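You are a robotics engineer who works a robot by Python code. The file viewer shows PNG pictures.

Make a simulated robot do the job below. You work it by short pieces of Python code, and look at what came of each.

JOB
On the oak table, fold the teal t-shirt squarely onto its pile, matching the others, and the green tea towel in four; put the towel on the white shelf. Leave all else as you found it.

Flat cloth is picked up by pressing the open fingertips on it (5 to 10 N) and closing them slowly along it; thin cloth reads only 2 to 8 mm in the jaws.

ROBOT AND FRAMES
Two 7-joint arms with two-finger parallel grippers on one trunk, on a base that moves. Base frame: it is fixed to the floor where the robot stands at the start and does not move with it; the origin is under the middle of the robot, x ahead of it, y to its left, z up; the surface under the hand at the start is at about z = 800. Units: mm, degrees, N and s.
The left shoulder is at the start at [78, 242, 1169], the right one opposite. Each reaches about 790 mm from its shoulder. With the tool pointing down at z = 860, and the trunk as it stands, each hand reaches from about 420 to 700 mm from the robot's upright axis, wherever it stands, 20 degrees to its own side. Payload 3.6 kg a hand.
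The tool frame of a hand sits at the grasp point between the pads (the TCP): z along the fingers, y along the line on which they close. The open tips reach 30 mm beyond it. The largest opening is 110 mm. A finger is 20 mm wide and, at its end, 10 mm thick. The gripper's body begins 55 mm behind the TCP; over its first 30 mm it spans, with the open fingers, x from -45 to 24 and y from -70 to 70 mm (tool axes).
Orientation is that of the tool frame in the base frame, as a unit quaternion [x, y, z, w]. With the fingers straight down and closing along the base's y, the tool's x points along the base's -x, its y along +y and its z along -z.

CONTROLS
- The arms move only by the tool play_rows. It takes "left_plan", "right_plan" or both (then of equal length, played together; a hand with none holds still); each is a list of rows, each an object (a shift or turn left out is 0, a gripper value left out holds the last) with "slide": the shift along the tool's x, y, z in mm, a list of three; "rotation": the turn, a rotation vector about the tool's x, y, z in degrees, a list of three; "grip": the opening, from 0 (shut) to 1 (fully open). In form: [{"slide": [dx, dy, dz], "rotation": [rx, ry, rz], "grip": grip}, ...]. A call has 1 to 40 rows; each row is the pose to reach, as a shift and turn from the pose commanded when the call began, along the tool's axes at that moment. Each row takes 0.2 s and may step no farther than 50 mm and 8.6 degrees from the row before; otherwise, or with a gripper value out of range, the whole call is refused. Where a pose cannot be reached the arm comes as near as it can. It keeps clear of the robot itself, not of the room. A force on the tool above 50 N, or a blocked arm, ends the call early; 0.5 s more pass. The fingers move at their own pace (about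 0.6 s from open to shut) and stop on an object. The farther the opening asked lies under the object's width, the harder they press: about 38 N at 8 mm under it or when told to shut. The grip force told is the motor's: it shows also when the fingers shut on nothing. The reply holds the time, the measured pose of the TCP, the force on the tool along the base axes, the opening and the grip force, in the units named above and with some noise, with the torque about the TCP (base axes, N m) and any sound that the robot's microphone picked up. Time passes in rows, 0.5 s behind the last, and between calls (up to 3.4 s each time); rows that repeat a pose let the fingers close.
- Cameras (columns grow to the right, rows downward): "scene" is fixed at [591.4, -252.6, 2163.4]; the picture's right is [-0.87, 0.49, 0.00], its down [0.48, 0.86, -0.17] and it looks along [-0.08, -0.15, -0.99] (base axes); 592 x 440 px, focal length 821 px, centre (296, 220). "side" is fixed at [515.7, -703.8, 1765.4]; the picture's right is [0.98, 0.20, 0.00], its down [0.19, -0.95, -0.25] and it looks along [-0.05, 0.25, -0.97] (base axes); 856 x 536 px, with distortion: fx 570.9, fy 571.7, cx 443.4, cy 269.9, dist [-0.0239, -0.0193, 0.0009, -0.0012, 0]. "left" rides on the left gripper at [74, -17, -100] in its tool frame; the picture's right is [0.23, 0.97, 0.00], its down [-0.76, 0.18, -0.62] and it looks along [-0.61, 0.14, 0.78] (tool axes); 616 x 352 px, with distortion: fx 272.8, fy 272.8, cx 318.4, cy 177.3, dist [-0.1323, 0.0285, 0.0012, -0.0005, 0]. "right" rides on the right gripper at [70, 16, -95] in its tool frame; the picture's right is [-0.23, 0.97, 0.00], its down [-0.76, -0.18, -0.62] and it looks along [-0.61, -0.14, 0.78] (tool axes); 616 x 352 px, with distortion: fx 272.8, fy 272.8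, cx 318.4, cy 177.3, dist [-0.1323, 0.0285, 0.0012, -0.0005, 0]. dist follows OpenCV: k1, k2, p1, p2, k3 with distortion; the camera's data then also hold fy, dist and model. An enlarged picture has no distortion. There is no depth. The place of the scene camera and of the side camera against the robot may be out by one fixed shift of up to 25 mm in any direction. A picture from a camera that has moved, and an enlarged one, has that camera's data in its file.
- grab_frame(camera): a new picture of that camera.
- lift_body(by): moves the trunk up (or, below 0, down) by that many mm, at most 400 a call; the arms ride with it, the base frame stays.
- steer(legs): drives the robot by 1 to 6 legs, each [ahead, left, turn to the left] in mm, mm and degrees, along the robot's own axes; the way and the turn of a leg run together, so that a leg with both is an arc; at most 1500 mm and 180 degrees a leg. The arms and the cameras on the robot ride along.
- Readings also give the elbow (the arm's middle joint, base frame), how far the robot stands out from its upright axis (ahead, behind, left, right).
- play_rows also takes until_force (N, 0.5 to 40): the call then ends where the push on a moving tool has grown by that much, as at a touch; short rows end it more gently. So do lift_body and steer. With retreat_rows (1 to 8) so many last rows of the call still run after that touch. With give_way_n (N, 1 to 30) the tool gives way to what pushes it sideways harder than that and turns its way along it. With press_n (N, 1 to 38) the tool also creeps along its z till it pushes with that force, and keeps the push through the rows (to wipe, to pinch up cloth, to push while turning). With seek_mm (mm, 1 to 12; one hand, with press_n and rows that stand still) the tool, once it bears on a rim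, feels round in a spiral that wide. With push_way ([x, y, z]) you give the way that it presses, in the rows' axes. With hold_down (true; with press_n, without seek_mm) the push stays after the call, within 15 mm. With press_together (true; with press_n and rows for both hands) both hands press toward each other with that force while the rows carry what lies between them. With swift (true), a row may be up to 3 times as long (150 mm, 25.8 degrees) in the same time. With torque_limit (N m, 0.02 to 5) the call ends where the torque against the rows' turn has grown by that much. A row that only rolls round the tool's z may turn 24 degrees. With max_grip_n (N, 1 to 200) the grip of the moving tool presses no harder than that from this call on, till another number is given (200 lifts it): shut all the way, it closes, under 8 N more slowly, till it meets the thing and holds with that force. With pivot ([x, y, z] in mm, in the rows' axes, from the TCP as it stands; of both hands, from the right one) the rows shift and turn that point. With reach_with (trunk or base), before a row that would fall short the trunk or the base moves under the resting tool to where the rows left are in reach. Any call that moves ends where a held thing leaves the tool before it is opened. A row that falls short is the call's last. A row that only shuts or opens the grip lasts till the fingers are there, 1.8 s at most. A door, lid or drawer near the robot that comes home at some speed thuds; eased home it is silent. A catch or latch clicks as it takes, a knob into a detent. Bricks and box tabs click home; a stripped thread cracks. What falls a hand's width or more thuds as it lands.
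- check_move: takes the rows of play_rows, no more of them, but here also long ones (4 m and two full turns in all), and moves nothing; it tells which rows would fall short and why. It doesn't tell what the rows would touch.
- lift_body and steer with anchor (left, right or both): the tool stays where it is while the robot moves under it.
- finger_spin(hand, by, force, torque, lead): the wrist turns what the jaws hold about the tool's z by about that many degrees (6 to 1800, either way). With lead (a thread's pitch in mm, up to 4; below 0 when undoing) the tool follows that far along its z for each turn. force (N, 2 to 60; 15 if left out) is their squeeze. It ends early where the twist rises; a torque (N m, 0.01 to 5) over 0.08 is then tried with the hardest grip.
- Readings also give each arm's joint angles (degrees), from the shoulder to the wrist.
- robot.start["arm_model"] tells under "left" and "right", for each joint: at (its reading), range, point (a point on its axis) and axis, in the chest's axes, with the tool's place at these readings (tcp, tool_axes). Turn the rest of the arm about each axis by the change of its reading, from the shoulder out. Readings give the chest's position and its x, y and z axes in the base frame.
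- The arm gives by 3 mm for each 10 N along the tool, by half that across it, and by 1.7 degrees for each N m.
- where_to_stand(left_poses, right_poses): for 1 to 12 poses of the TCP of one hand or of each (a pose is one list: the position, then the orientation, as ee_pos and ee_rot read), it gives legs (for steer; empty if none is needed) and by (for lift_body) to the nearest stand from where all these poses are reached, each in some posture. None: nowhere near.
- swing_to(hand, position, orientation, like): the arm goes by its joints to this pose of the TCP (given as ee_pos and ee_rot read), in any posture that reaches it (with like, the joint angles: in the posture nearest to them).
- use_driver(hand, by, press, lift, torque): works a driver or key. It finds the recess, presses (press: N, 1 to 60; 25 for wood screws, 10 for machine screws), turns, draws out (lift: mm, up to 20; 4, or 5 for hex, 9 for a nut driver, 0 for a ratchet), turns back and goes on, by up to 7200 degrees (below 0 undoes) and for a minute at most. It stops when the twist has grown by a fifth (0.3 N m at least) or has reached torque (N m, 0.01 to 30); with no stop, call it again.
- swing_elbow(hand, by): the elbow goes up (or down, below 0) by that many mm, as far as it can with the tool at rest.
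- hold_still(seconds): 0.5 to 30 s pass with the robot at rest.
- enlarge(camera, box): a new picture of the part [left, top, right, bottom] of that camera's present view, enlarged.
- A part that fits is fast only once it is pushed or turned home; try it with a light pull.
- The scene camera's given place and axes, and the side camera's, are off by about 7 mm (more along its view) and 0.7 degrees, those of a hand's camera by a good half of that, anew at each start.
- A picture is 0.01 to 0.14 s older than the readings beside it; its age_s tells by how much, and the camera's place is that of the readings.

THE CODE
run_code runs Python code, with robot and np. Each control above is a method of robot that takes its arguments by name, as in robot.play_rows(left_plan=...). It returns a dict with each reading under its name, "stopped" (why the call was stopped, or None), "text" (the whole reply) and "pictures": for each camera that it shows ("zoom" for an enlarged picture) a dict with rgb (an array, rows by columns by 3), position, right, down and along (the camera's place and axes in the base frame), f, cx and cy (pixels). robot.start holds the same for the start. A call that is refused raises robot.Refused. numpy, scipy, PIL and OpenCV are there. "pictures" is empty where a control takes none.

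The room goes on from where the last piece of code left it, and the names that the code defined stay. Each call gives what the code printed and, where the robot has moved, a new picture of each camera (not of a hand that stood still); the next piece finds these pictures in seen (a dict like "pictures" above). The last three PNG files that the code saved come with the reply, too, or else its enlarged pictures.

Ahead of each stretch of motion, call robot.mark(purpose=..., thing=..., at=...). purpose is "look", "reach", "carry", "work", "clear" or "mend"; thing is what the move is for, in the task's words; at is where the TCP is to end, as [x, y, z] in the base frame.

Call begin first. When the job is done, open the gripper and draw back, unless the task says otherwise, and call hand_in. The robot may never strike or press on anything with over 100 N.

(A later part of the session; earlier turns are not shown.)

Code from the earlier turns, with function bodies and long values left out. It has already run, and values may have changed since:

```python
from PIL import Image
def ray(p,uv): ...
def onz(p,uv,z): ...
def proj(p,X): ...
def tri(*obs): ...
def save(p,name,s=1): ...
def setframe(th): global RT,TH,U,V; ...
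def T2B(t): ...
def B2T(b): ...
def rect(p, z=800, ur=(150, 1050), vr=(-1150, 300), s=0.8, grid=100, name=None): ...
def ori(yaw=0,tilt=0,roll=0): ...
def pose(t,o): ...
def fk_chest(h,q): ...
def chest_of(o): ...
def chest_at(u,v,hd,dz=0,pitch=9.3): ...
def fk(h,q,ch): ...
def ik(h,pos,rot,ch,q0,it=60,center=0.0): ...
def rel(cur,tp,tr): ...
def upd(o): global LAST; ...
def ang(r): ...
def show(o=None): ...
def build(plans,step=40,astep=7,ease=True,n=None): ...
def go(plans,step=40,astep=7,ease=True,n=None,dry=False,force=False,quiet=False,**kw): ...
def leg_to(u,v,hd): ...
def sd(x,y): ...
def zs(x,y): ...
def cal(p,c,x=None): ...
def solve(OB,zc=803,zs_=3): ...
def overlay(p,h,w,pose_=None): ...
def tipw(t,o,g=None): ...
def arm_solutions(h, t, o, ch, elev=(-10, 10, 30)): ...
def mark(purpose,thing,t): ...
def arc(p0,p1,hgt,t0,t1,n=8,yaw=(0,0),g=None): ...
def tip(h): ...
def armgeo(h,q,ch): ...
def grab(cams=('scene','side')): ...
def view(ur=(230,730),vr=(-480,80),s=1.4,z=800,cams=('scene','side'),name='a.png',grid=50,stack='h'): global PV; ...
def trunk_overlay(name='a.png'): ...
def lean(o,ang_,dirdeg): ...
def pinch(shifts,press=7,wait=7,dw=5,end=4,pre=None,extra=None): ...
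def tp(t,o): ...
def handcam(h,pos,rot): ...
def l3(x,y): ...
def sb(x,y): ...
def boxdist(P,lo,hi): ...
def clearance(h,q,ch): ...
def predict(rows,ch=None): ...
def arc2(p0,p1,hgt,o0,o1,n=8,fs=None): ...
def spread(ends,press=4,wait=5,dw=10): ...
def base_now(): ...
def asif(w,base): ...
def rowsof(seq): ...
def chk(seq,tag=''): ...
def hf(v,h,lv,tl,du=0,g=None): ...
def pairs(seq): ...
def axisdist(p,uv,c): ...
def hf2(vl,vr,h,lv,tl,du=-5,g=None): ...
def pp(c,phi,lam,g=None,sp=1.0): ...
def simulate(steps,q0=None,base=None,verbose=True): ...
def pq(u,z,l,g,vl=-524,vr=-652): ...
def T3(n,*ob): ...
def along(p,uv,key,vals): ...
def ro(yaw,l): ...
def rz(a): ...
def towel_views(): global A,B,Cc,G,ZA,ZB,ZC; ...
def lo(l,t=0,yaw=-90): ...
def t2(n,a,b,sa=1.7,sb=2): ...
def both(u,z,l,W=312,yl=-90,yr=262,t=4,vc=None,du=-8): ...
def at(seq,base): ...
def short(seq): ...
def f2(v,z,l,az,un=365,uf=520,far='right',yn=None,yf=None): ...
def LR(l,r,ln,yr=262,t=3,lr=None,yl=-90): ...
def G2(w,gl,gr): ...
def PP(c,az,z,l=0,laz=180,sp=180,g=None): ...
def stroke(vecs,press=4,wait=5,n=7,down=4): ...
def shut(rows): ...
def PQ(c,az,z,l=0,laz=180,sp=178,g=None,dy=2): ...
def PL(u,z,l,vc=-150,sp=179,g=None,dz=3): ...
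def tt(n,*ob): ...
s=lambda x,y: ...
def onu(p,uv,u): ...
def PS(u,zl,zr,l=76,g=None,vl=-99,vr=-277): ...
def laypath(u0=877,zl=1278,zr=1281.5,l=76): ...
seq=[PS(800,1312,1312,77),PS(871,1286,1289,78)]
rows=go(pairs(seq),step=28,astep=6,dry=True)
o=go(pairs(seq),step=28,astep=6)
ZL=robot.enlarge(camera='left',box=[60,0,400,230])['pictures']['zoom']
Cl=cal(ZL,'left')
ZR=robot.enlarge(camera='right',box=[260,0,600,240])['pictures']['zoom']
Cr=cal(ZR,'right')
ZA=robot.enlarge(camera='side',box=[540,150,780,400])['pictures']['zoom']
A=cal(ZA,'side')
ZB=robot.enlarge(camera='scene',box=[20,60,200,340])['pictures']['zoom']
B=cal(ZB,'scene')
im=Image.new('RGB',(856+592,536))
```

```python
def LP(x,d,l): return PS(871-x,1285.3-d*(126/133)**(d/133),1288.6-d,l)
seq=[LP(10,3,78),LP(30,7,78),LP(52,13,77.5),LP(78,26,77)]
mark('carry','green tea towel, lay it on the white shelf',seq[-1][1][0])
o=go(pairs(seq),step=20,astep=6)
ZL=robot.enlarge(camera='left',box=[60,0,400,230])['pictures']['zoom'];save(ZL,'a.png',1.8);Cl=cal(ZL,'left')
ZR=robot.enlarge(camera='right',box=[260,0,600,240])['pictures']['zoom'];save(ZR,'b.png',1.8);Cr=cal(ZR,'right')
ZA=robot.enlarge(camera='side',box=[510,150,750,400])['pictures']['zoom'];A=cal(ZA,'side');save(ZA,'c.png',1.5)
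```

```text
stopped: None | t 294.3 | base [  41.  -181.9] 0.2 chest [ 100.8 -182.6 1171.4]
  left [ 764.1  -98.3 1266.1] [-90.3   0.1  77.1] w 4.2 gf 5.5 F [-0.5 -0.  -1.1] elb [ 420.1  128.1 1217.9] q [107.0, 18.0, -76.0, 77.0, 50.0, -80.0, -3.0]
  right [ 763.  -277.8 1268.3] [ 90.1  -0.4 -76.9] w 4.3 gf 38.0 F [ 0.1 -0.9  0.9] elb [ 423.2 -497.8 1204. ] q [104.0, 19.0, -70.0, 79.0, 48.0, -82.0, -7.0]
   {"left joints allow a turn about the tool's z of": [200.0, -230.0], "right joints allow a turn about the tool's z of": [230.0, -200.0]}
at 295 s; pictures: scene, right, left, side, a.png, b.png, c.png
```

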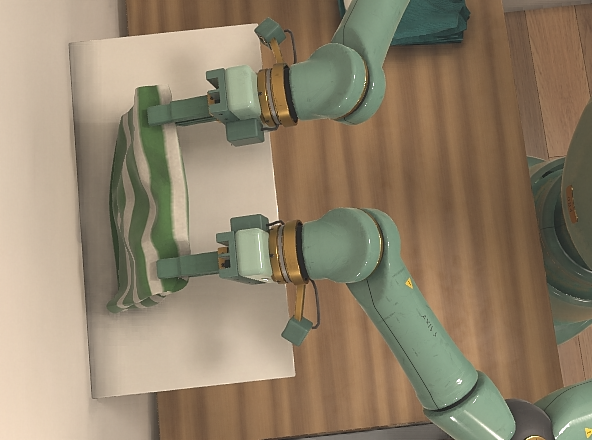

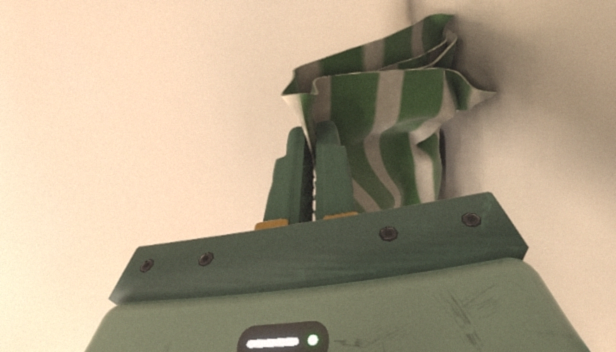

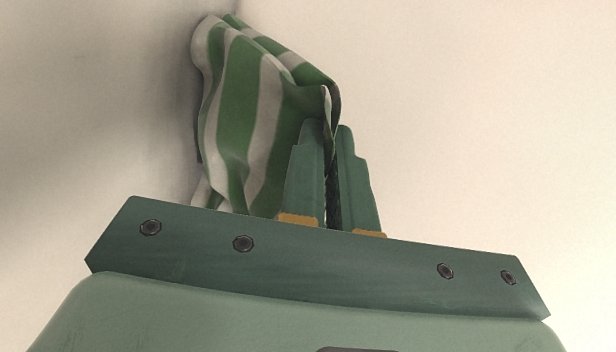

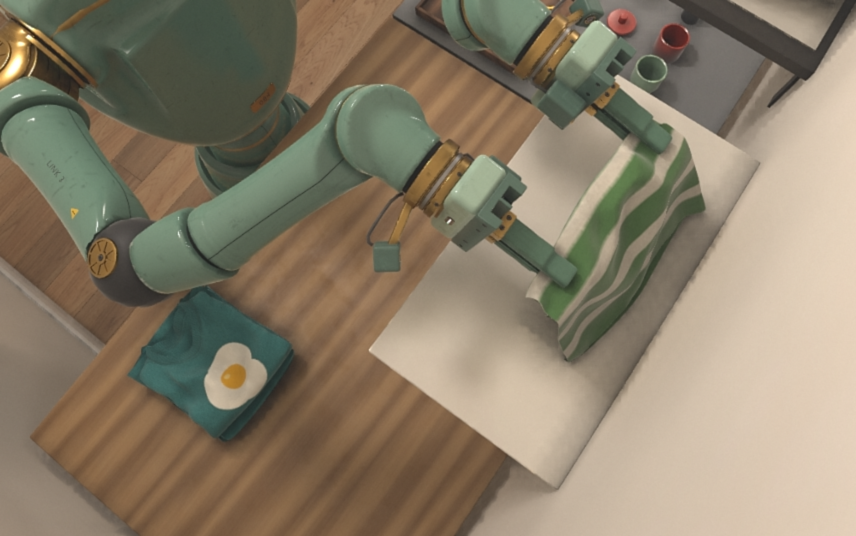

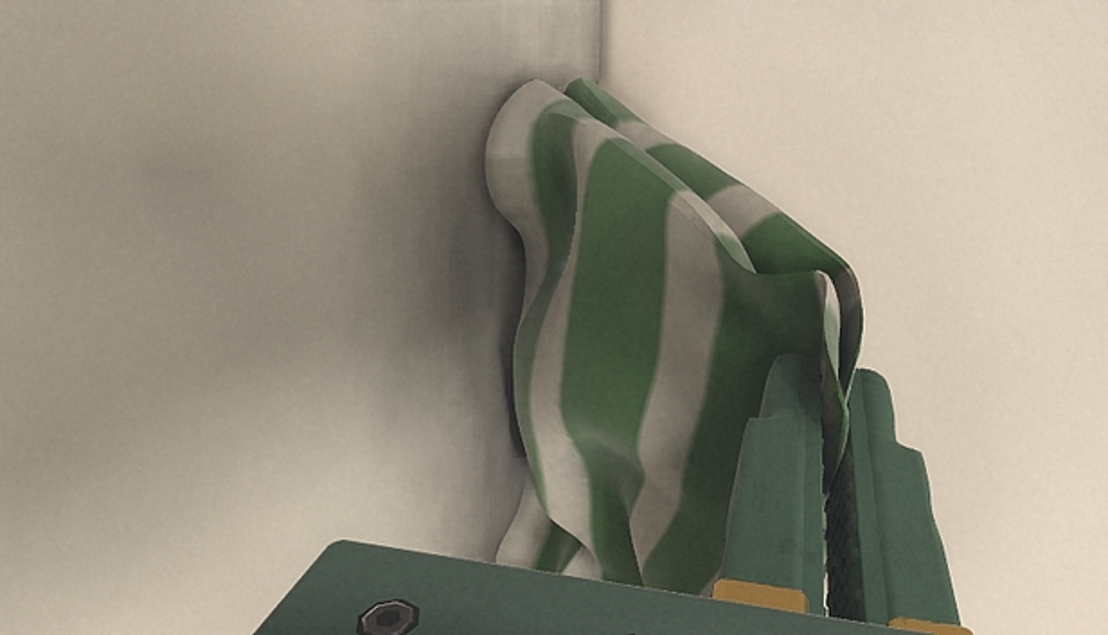

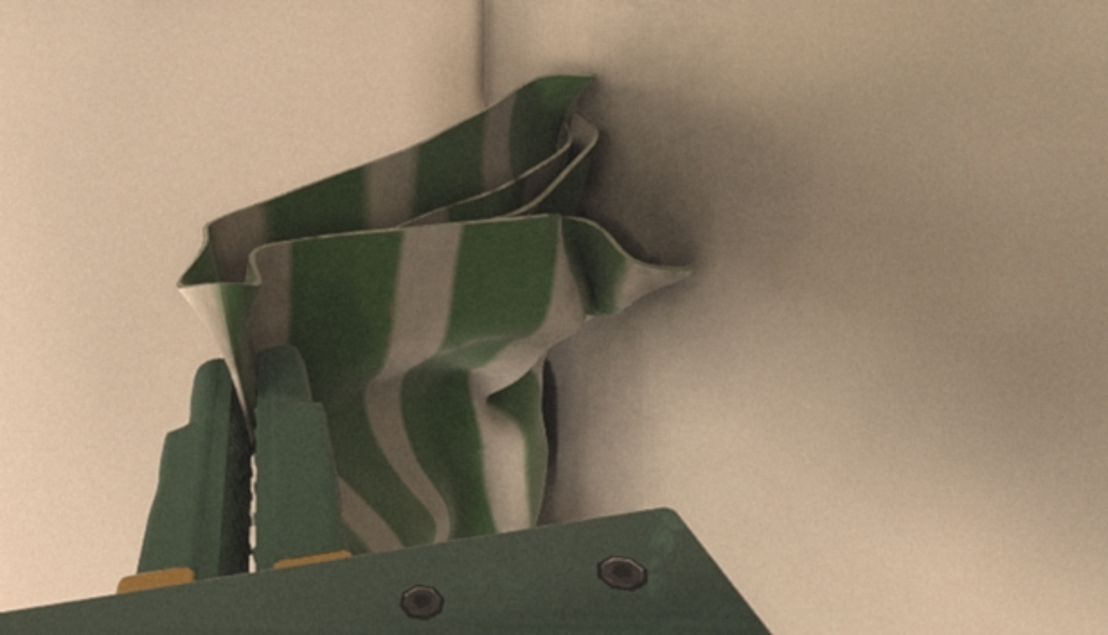

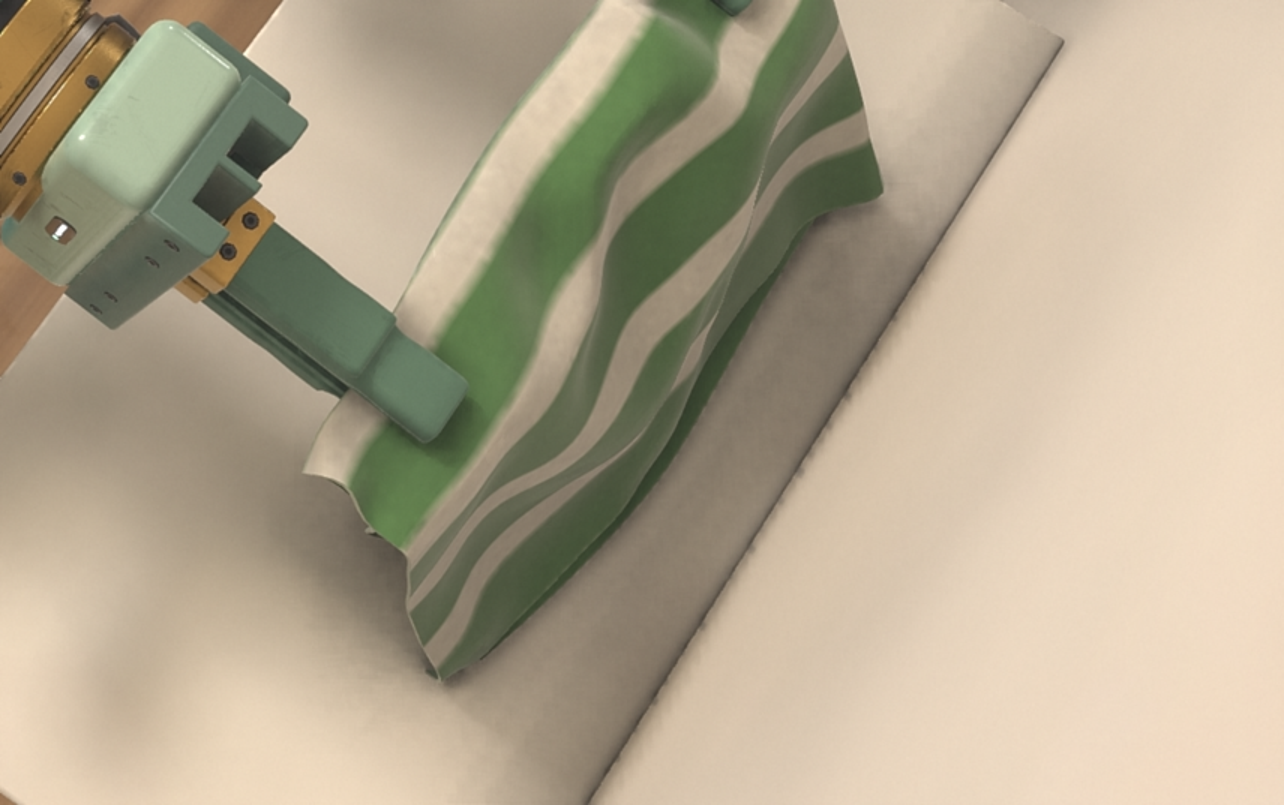

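```python
print('corner',B2T(onz(Cr,s(690,270),1138)),'others',B2T(onz(Cr,s(597,76),1138)),B2T(onz(Cr,s(592,320),1145)),B2T(onz(Cr,s(555,360),1138)),B2T(onz(Cr,s(550,480),1138)))
print('left',B2T(onz(Cl,s(538,80),1143)),B2T(onz(Cl,s(487,160),1143)))
print('far edge',[B2T(onz(A,(x/1.5,y/1.5),1141)).round().tolist() for x,y in ((438,678),(560,590),(680,440),(790,260))])
print('shelf corners',B2T(onz(cal(seen['side'],'side'),(370,350),1139)),B2T(onz(cal(seen['side'],'side'),(557,489),1139)))
def PV(u,d,dv,l=77):
    return PS(u,1285.3-d*(126/133)**(d/133),1288.6-d,l,vl=-99+dv,vr=-277+dv)
for db in (0,-50,-100):
    b=(41,-182+db,0.2)
    print(db,short(at([PV(797,24,db),PV(800,24,-190),PV(795,45,-130),PV(785,60,-70),PV(745,105,-60),PV(722,133,-60)],b)))
simulate([('ride',(41,-282,0.2)),('move',[PV(800,24,-190)]),('move',[PV(785,60,-70)]),('move',[PV(745,105,-60)]),('move',[PV(722,133,-60)])]);
```

```text
corner [[ 795.4 -268.6 1138. ]] others [[ 841.2 -311.5 1138. ]] [[ 822.1 -245.3 1145. ]] [[ 849.2 -214.8 1138. ]] [[ 845.5 -155.3 1138. ]]
left [[ 876.8  -70.1 1143. ]] [[ 849.1  -88.8 1143. ]]
far edge [[[852.0, -306.0, 1141.0]], [[870.0, -255.0, 1141.0]], [[876.0, -185.0, 1141.0]], [[874.0, -103.0, 1141.0]]]
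shelf corners [[ 668.9 -423.9 1139. ]] [[ 916.1 -423.2 1139. ]]
0 OK
-50 OK
-100 OK
  ride left {'shelf': 68, 'table': 327, 'wall': 184} err 0 tcp [ 762. -196. 1268.] elb [ 419.   29. 1218.] [107, 18, -76, 77, 50, -80, -3]
  ride right {'shelf': 69, 'table': 324, 'wall': 185} err 0 tcp [ 762. -376. 1269.] elb [ 422. -596. 1204.] [104, 19, -70, 79, 48, -82, -7]
  move left {'shelf': 68, 'table': 328, 'wall': 176} err 0 tcp [ 771. -289. 1268.] elb [ 424.  -63. 1229.] [109, 1, -77, 60, 47, -79, -2]
  move right {'shelf': 70, 'table': 323, 'wall': 152} err 0 tcp [ 770. -467. 1271.] elb [ 401. -658. 1198.] [103, 31, -68, 82, 51, -74, -15]
  move left {'shelf': 34, 'table': 323, 'wall': 179} err 0 tcp [ 756. -169. 1233.] elb [ 413.   61. 1198.] [104, 24, -77, 85, 47, -79, -1]
  move right {'shelf': 36, 'table': 319, 'wall': 168} err 0 tcp [ 755. -347. 1235.] elb [ 427. -581. 1186.] [101, 16, -71, 81, 44, -85, -1]
  move left {'shelf': 9, 'table': 315, 'wall': 211} err 0 tcp [ 716. -159. 1191.] elb [ 402.   93. 1173.] [99, 30, -78, 99, 45, -86, 8]
  move right {'shelf': 10, 'table': 300, 'wall': 212} err 0 tcp [ 715. -337. 1190.] elb [ 424. -595. 1155.] [95, 19, -73, 93, 42, -94, 8]
  move left {'shelf': 32, 'table': 303, 'wall': 254} err 0 tcp [ 693. -159. 1166.] elb [ 396.  103. 1158.] [96, 32, -78, 106, 43, -91, 13]
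  move right {'shelf': 33, 'table': 280, 'wall': 206} err 0 tcp [ 692. -337. 1162.] elb [ 420. -604. 1135.] [91, 20, -74, 100, 41, -99, 13]
at 295 s; pictures: scene, side
```

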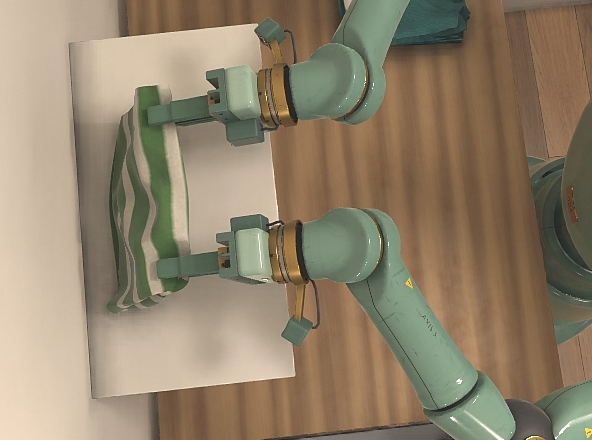

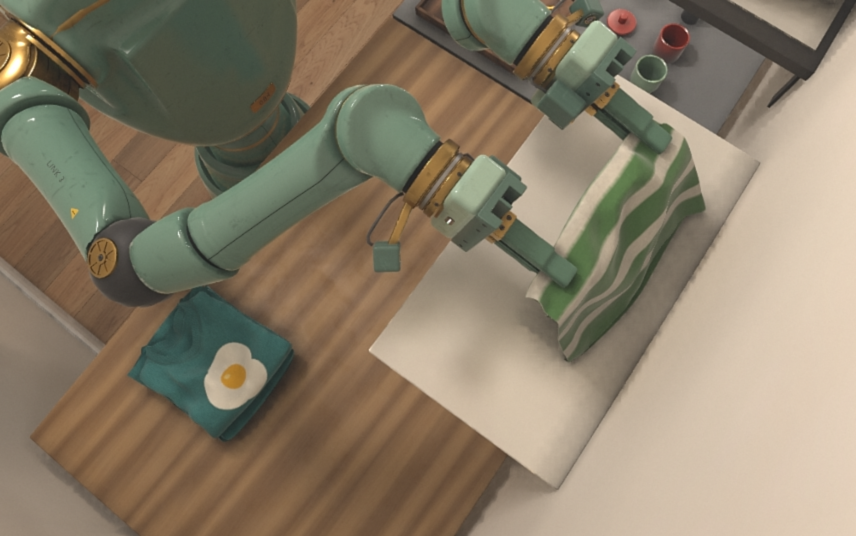

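```python
seq=[PV(796,23,-60),PV(799,23,-205)]
rows=go(pairs(seq),step=32,astep=6,dry=True);predict(rows)
mark('mend','green tea towel, free the curled corner over the end of the shelf',seq[-1][1][0])
o=go(pairs(seq),step=32,astep=6)
ZL=robot.enlarge(camera='left',box=[60,0,400,230])['pictures']['zoom'];save(ZL,'a.png',1.8);Cl=cal(ZL,'left')
ZR=robot.enlarge(camera='right',box=[260,0,600,240])['pictures']['zoom'];save(ZR,'b.png',1.8);Cr=cal(ZR,'right')
ZA=robot.enlarge(camera='side',box=[400,280,660,520])['pictures']['zoom'];A=cal(ZA,'side');save(ZA,'c.png',1.5)
```

```text
check: 8 rows; left hand would fall short: row 7, 8 (row 7: joint 2 at its end (1 is at the shoulder); short by 5.0 mm and 0.0 degrees; no clear posture reaches the last pose from here; it does with the base 100.0 mm ahead and 0.0 to the left and the trunk moved by -150.0; with reach_with the robot looks for a place from which the rows are in reach)
left min clearance (mm,row) {'shelf': (67, 1), 'table': (327, 1), 'wall': (177, 6)} end elbow [ 381.6  -88.3 1255.2] q [119.0, -23.0, -99.0, 27.0, 62.0, -63.0, -3.0] err 14.7
right min clearance (mm,row) {'shelf': (70, 1), 'table': (323, 8), 'wall': (178, 8)} end elbow [ 362.4 -621.9 1191.4] q [102.0, 44.0, -66.0, 83.0, 57.0, -63.0, -29.0] err 0.1
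check: 8 rows; left hand would fall short: row 7, 8 (row 7: joint 2 at its end (1 is at the shoulder); short by 5.0 mm and 0.0 degrees; no clear posture reaches the last pose from here; it does with the base 100.0 mm ahead and 0.0 to the left and the trunk moved by -150.0; with reach_with the robot looks for a place from which the rows are in reach)
Traceback (most recent call last):
  File "code145", line 4, in <module>
    o=go(pairs(seq),step=32,astep=6)
  File "code6", line 55, in go
    if not force: raise RuntimeError('not in reach')
                  ^^^^^^^^^^^^^^^^^^^^^^^^^^^^^^^^^^
RuntimeError: not in reach
at 295 s; pictures: scene, side
```

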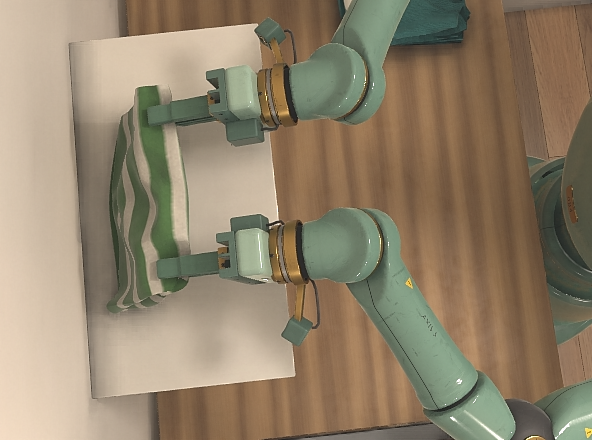

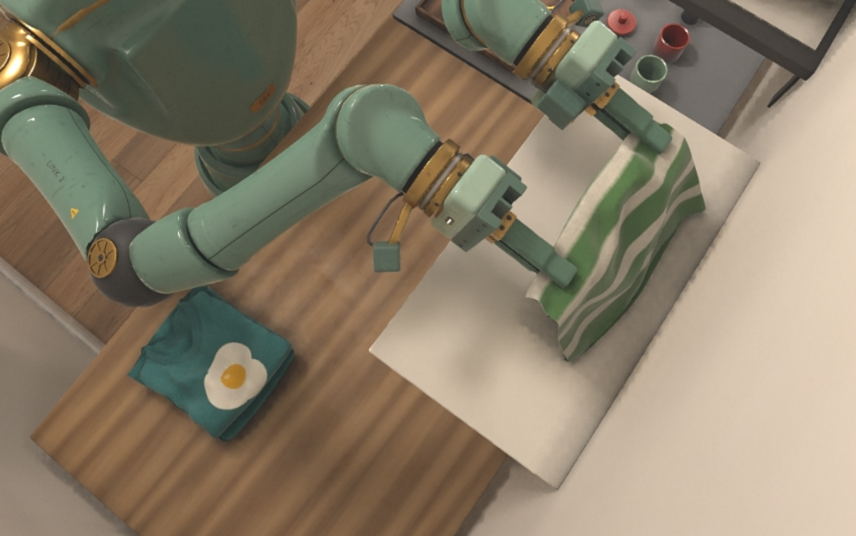

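```python
seq=[PV(799,23,-205)]
print(short(at(seq,(41,-262,0.2))))
mark('mend','green tea towel, free the curled corner over the end of the shelf',seq[-1][1][0])
o=upd(robot.steer(legs=[leg_to(41,-262,0.2)]));show(o)
o=go(pairs(seq),step=32,astep=6)
ZL=robot.enlarge(camera='left',box=[60,0,400,230])['pictures']['zoom'];save(ZL,'a.png',1.8);Cl=cal(ZL,'left')
ZR=robot.enlarge(camera='right',box=[260,0,600,240])['pictures']['zoom'];save(ZR,'b.png',1.8);Cr=cal(ZR,'right')
ZA=robot.enlarge(camera='side',box=[400,280,660,520])['pictures']['zoom'];A=cal(ZA,'side');save(ZA,'c.png',1.5)
```

```text
OK
stopped: None | t 296.5 | base [  40.1 -263.9] 0.0 chest [ 100.9 -263.5 1171.5]
  left [ 764.7 -179.8 1266. ] [-90.3   0.1  77.1] w 4.2 gf 4.7 F [ 0.   0.  -0.9] elb [ 421.5   46.4 1218.1] q [107.0, 18.0, -76.0, 77.0, 50.0, -80.0, -3.0]
  right [ 763.5 -359.2 1268.3] [ 90.   -0.4 -77.1] w 4.3 gf 37.8 F [-0.5 -1.2  0.4] elb [ 423.1 -578.8 1203.8] q [104.0, 19.0, -70.0, 79.0, 48.0, -82.0, -7.0]
stopped: None | t 298.6 | base [  40.1 -264. ] 0.0 chest [ 100.9 -263.8 1171.5]
  left [ 769.7 -304.1 1269.1] [-90.3   0.1  77.1] w 4.2 gf 5.1 F [-0.6  0.1 -0.8] elb [ 421.8  -77.  1230. ] q [109.0, -5.0, -76.0, 54.0, 46.0, -78.0, -3.0]
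  right [ 768.9 -481.9 1272.4] [ 90.    0.1 -77.1] w 4.3 gf 37.9 F [-0.3 -0.7  0.6] elb [ 390.8 -661.2 1192.9] q [102.0, 35.0, -66.0, 84.0, 52.0, -72.0, -18.0]
   {"left joints allow a turn about the tool's z of": [180.0, -200.0], "right joints allow a turn about the tool's z of": [260.0, -190.0]}
at 299 s; pictures: scene, right, left, side, a.png, b.png, c.png
```

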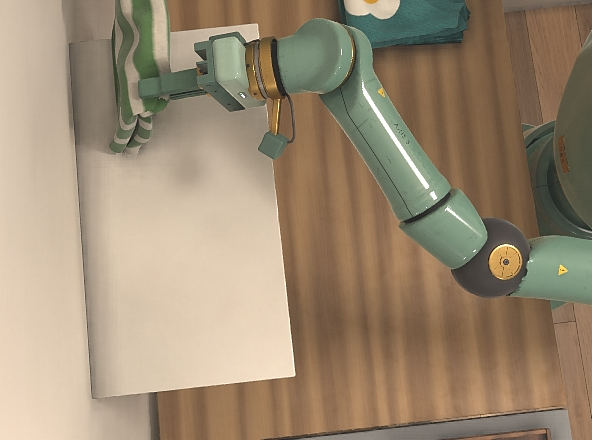

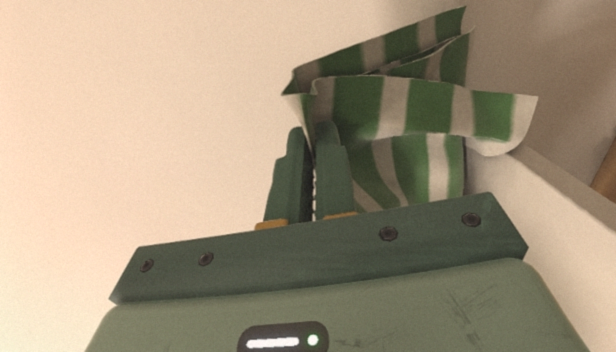

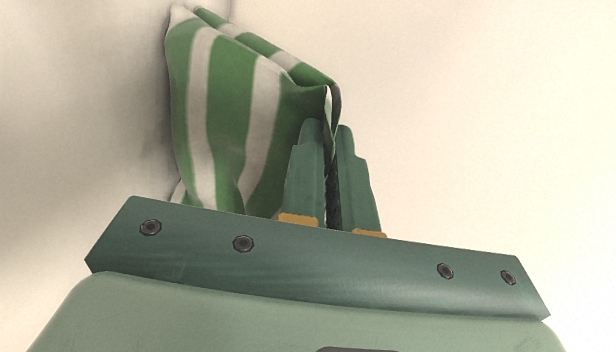

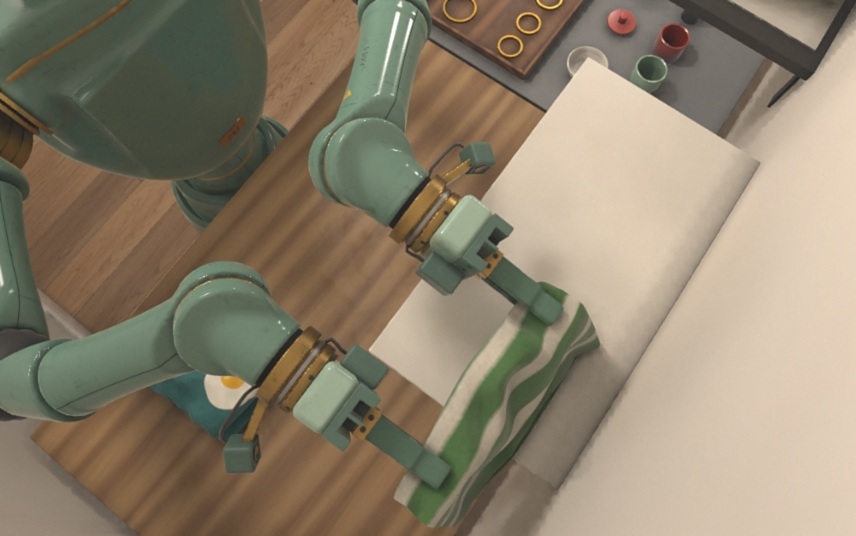

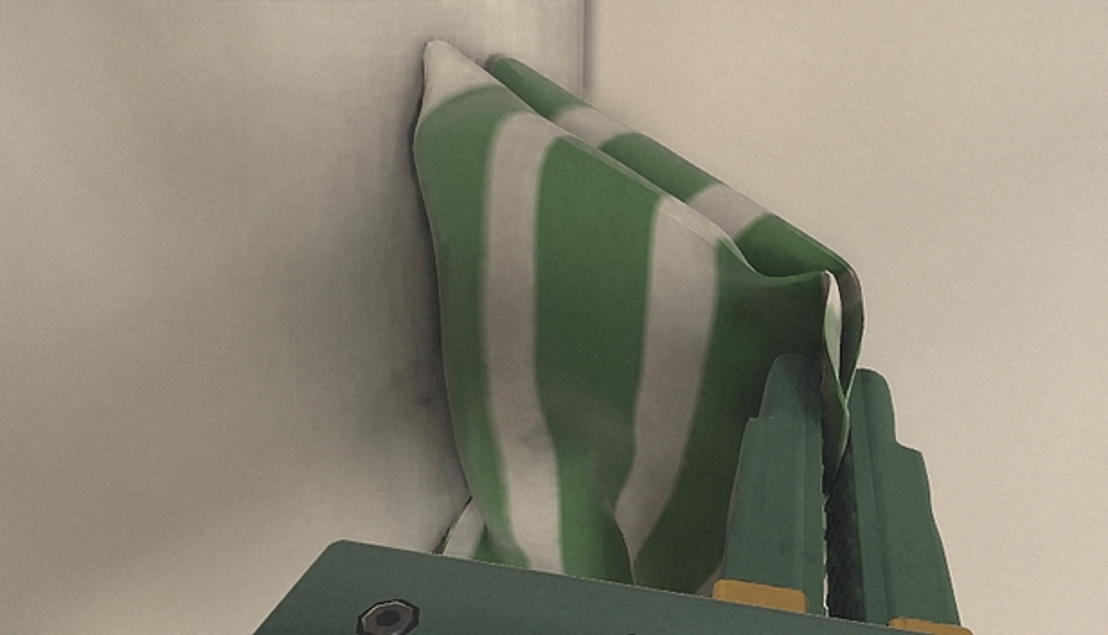

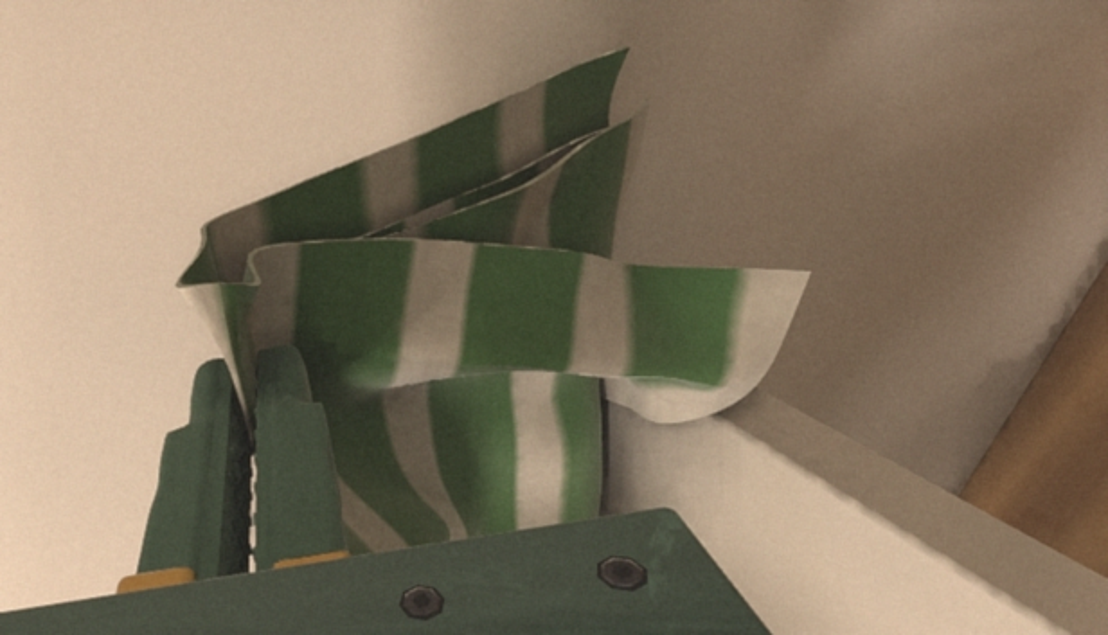

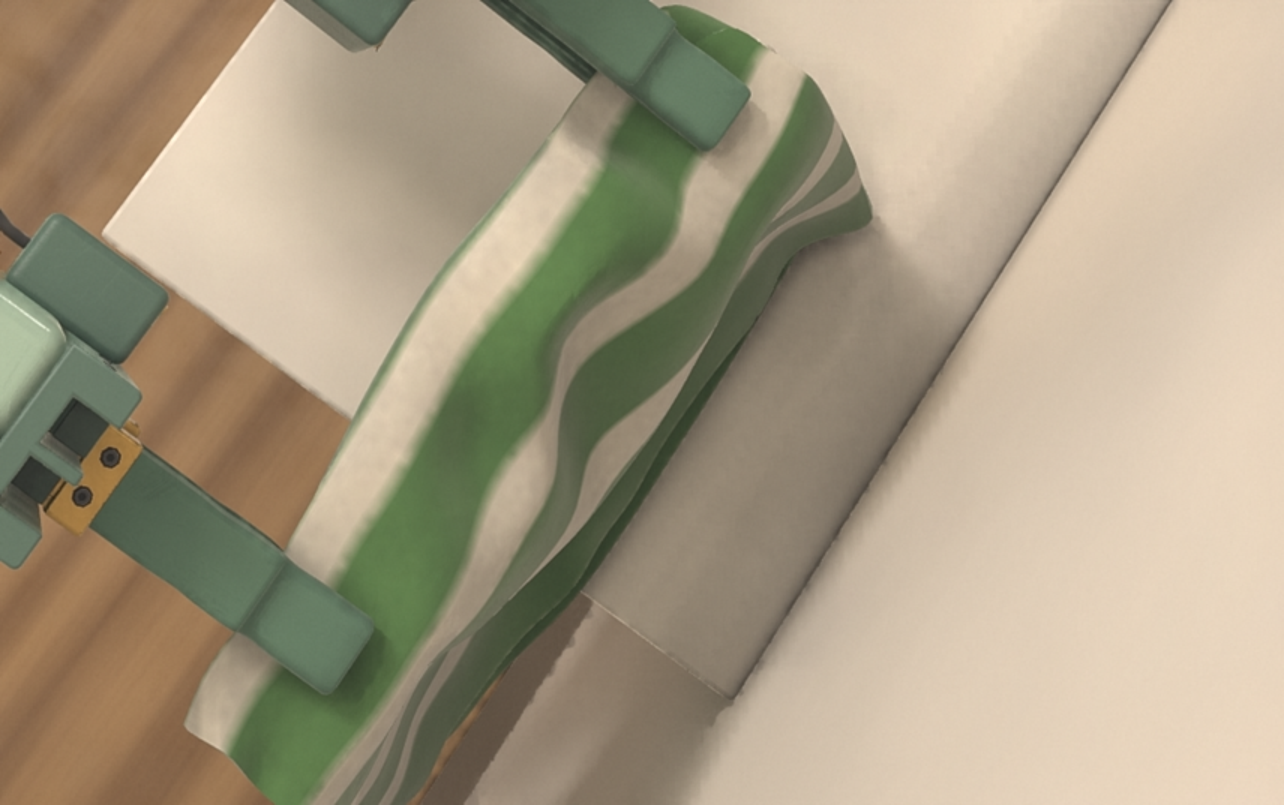

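```python
seq=[PV(802,23,-257)]
mark('mend','green tea towel, free the curled corner over the end of the shelf',seq[-1][1][0])
o=go(pairs(seq),step=22,astep=6)
ZL=robot.enlarge(camera='left',box=[60,0,400,230])['pictures']['zoom'];save(ZL,'a.png',1.8);Cl=cal(ZL,'left')
ZR=robot.enlarge(camera='right',box=[260,0,600,240])['pictures']['zoom'];save(ZR,'b.png',1.8);Cr=cal(ZR,'right')
```

```text
stopped: None | t 300.2 | base [  40.1 -263.9] 0.0 chest [ 101.3 -263.7 1170.3]
  left [ 773.3 -355.4 1269.5] [-89.7   0.1  76.8] w 4.2 gf 5.2 F [-0.3 -0.1 -1. ] elb [ 396.  -152.3 1237.9] q [112.0, -20.0, -76.0, 32.0, 44.0, -70.0, -7.0]
  right [ 771.4 -532.9 1273. ] [ 90.1  -0.  -76.9] w 4.3 gf 37.7 F [-0.2 -1.4  0.2] elb [ 373.4 -688.7 1193.9] q [103.0, 41.0, -67.0, 83.0, 55.0, -66.0, -25.0]
   {"left joints allow a turn about the tool's z of": [170.0, -190.0], "right joints allow a turn about the tool's z of": [270.0, -160.0]}
at 301 s; pictures: scene, right, left, side, a.png, b.png
```

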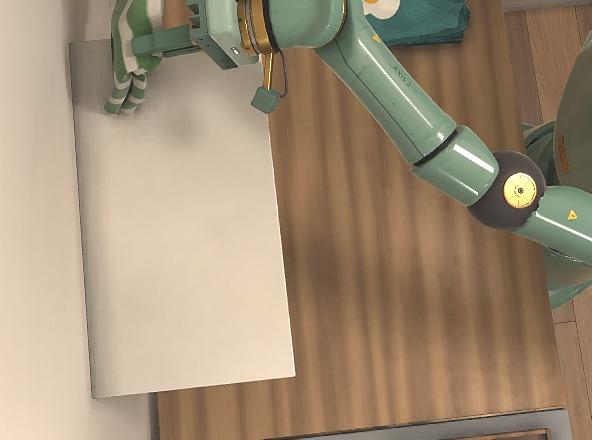

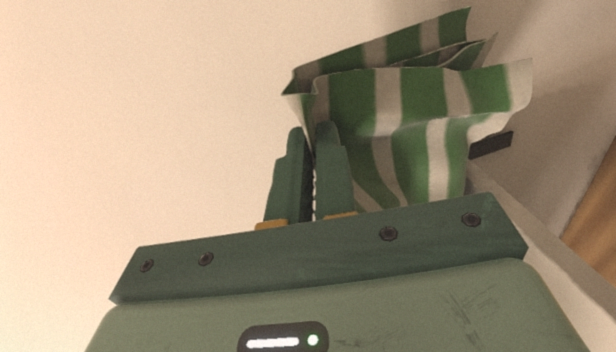

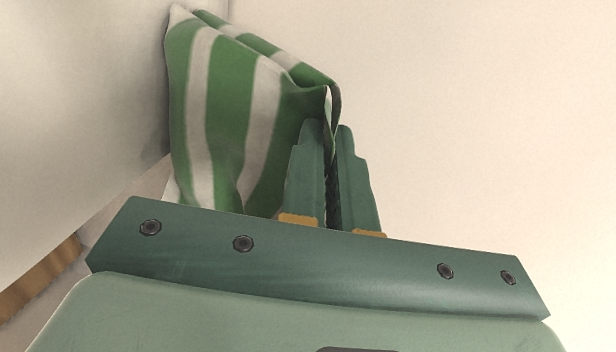

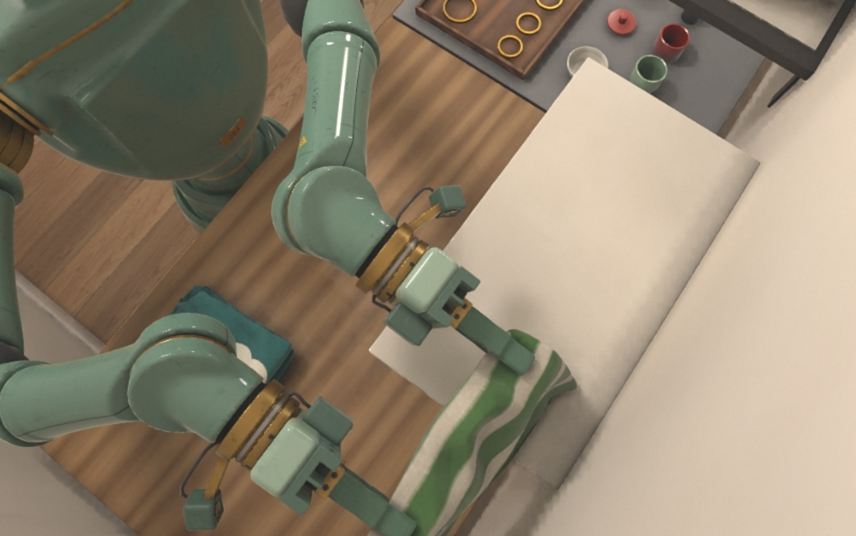

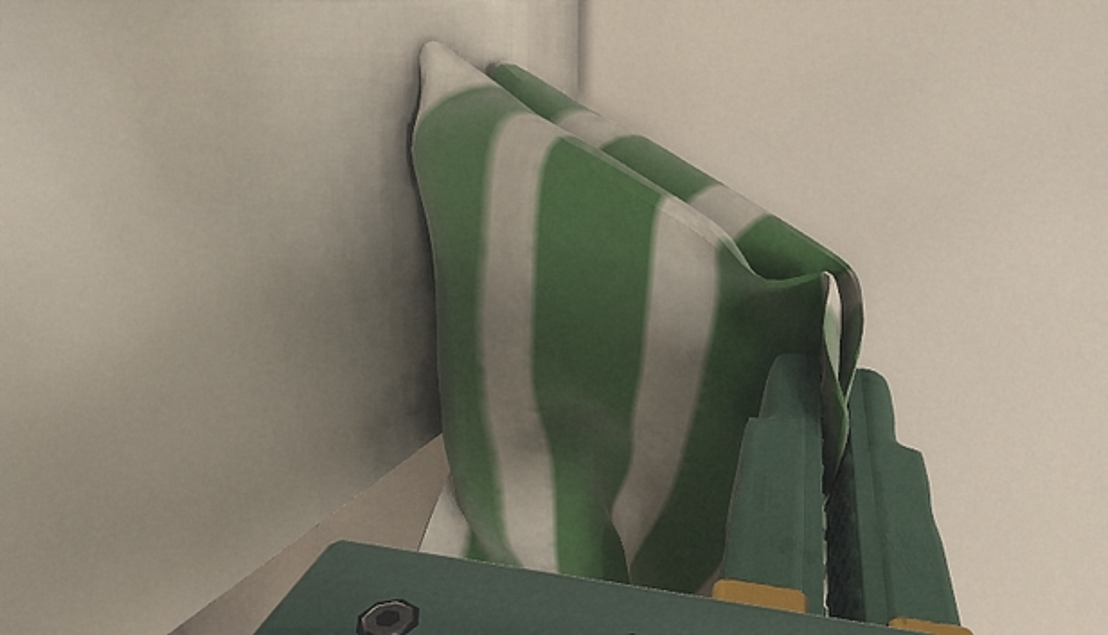

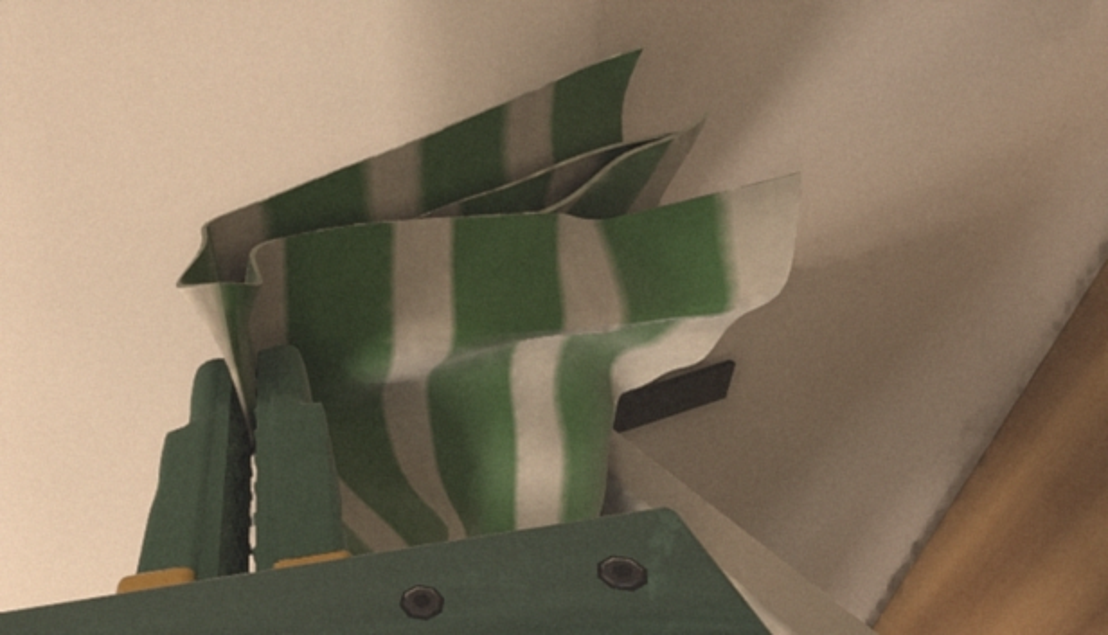

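```python
seq=[PV(790,44,-240),PV(784,54,-195),PV(782,56,-150)]
rows=go(pairs(seq),step=22,astep=6,dry=True);predict(rows)
mark('carry','green tea towel, lay it on the white shelf',seq[-1][1][0])
o=go(pairs(seq),step=22,astep=6)
ZL=robot.enlarge(camera='left',box=[60,0,400,230])['pictures']['zoom'];save(ZL,'a.png',1.8);Cl=cal(ZL,'left')
ZR=robot.enlarge(camera='right',box=[260,0,600,240])['pictures']['zoom'];save(ZR,'b.png',1.8);Cr=cal(ZR,'right')
```

```text
check: 7 rows; every row is in reach
left min clearance (mm,row) {'shelf': (38, 7), 'table': (322, 7), 'wall': (177, 1)} end elbow [ 431.3   -6.5 1200.2] q [104.0, 8.0, -75.0, 74.0, 45.0, -86.0, 3.0] err 0.1
right min clearance (mm,row) {'shelf': (40, 7), 'table': (317, 7), 'wall': (118, 2)} end elbow [ 402.3 -642.2 1179.6] q [100.0, 31.0, -69.0, 90.0, 48.0, -79.0, -7.0] err 0.1
stopped: None | t 302.6 | base [  40.1 -264. ] 0.0 chest [ 100.8 -263.9 1172.1]
  left [ 752.2 -249.4 1237.4] [-90.   -0.4  76.9] w 4.2 gf 5.0 F [-0.2  0.  -0.8] elb [ 429.6   -5.9 1205. ] q [105.0, 8.0, -76.0, 74.0, 46.0, -86.0, 4.0]
  right [ 752.4 -428.3 1239.3] [ 89.9  -0.1 -77. ] w 4.3 gf 37.9 F [-0.2 -1.5  0.6] elb [ 401.9 -641.8 1177. ] q [99.0, 31.0, -68.0, 90.0, 47.0, -79.0, -8.0]
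   {"left joints allow a turn about the tool's z of": [200.0, -220.0], "right joints allow a turn about the tool's z of": [250.0, -210.0]}
at 303 s; pictures: scene, right, left, side, a.png, b.png
```

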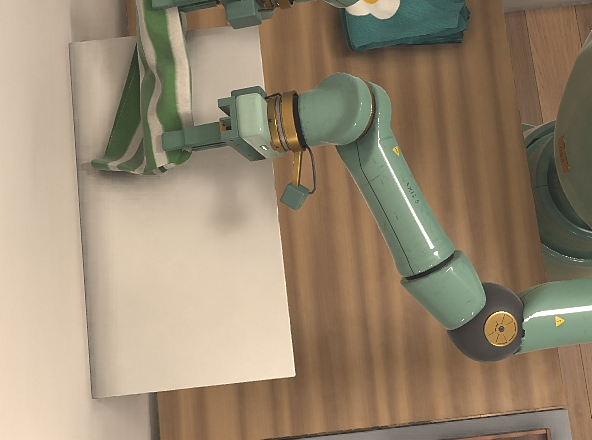

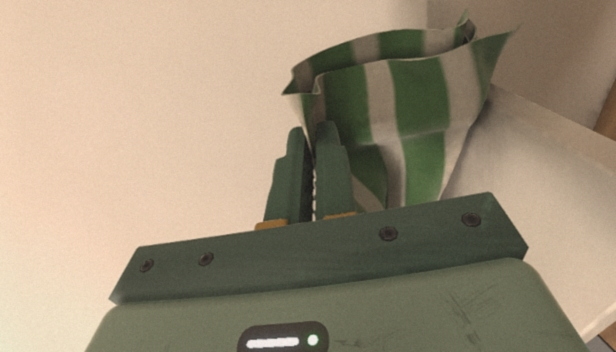

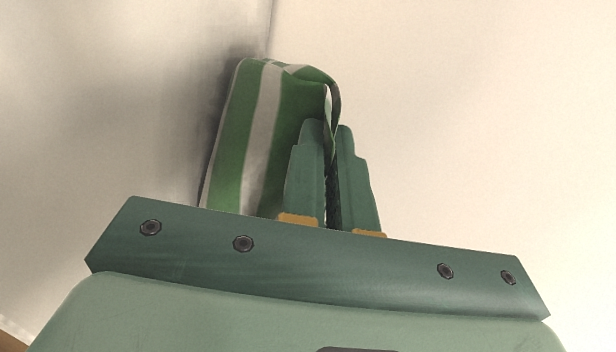

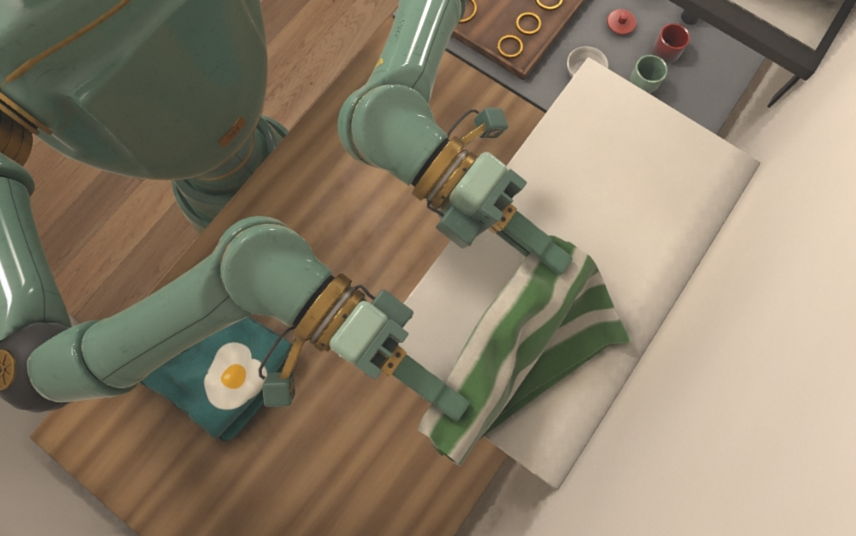

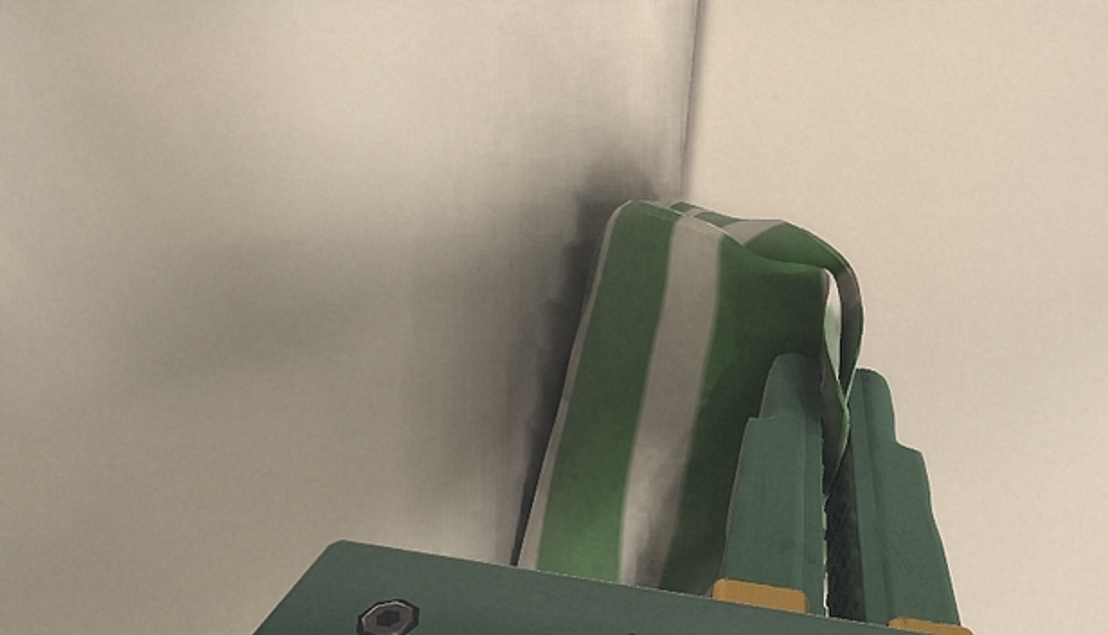

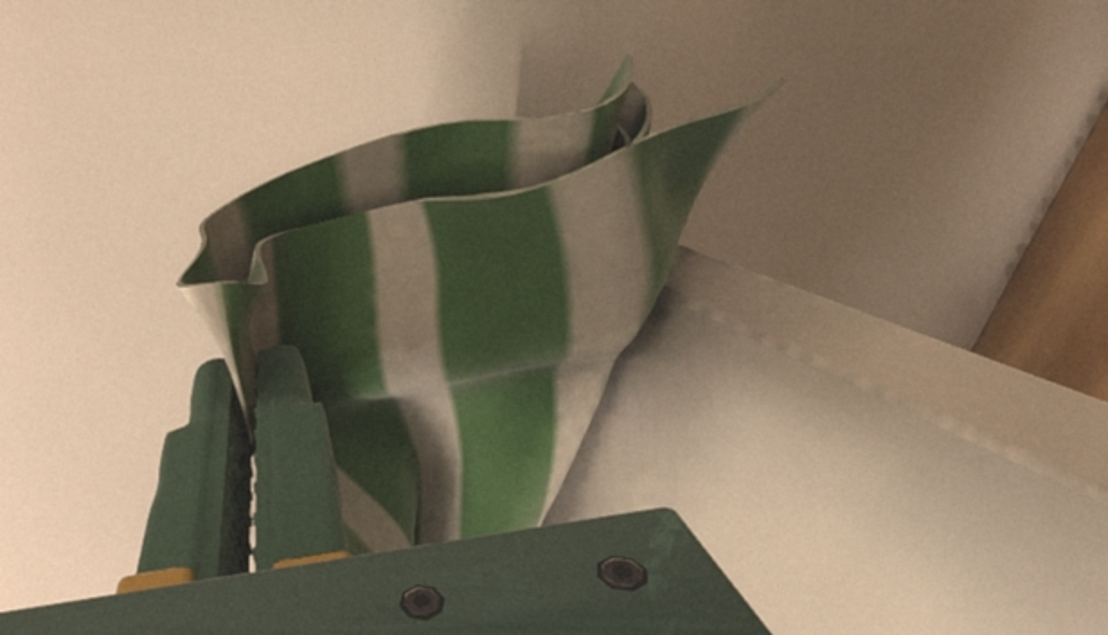

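```python
seq=[PV(779,56,-90),PV(776,58,-25)]
rows=go(pairs(seq),step=26,astep=6,dry=True);predict(rows)
mark('carry','green tea towel, lay it on the white shelf',seq[-1][1][0])
o=go(pairs(seq),step=26,astep=6)
view(ur=(640,930),vr=(-460,-20),s=1.9,z=1141,name='a.png')
ZL=robot.enlarge(camera='left',box=[100,0,440,230])['pictures']['zoom'];save(ZL,'c.png',1.8);Cl=cal(ZL,'left')
ZR=robot.enlarge(camera='right',box=[230,0,570,240])['pictures']['zoom'];save(ZR,'b.png',1.8);Cr=cal(ZR,'right')
```

```text
check: 6 rows; every row is in reach
left min clearance (mm,row) {'shelf': (36, 6), 'table': (322, 6), 'wall': (195, 1)} end elbow [ 405.3  104.4 1193.2] q [103.0, 29.0, -75.0, 90.0, 48.0, -80.0, -2.0] err 0.1
right min clearance (mm,row) {'shelf': (38, 6), 'table': (317, 1), 'wall': (175, 1)} end elbow [ 431.  -542.8 1185.2] q [100.0, 12.0, -71.0, 80.0, 44.0, -88.0, 1.0] err 0.1
stopped: None | t 304.8 | base [  40.1 -263.9] 0.0 chest [ 101.1 -263.5 1170.4]
  left [ 746.7 -124.2 1235.1] [-89.8   0.2  77.4] w 4.2 gf 5.1 F [-0.6  0.1 -0.9] elb [ 404.   105.5 1197. ] q [104.0, 29.0, -77.0, 90.0, 48.0, -80.0, -0.0]
  right [ 745.8 -301.5 1236.7] [ 90.   -0.2 -76.8] w 4.3 gf 38.3 F [-0.3 -1.3  0.2] elb [ 431.9 -542.2 1183.9] q [101.0, 12.0, -70.0, 80.0, 44.0, -89.0, 1.0]
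   {"left joints allow a turn about the tool's z of": [210.0, -240.0], "right joints allow a turn about the tool's z of": [220.0, -210.0]}
at 305 s; pictures: scene, right, left, side, a.png, c.png, b.png
```

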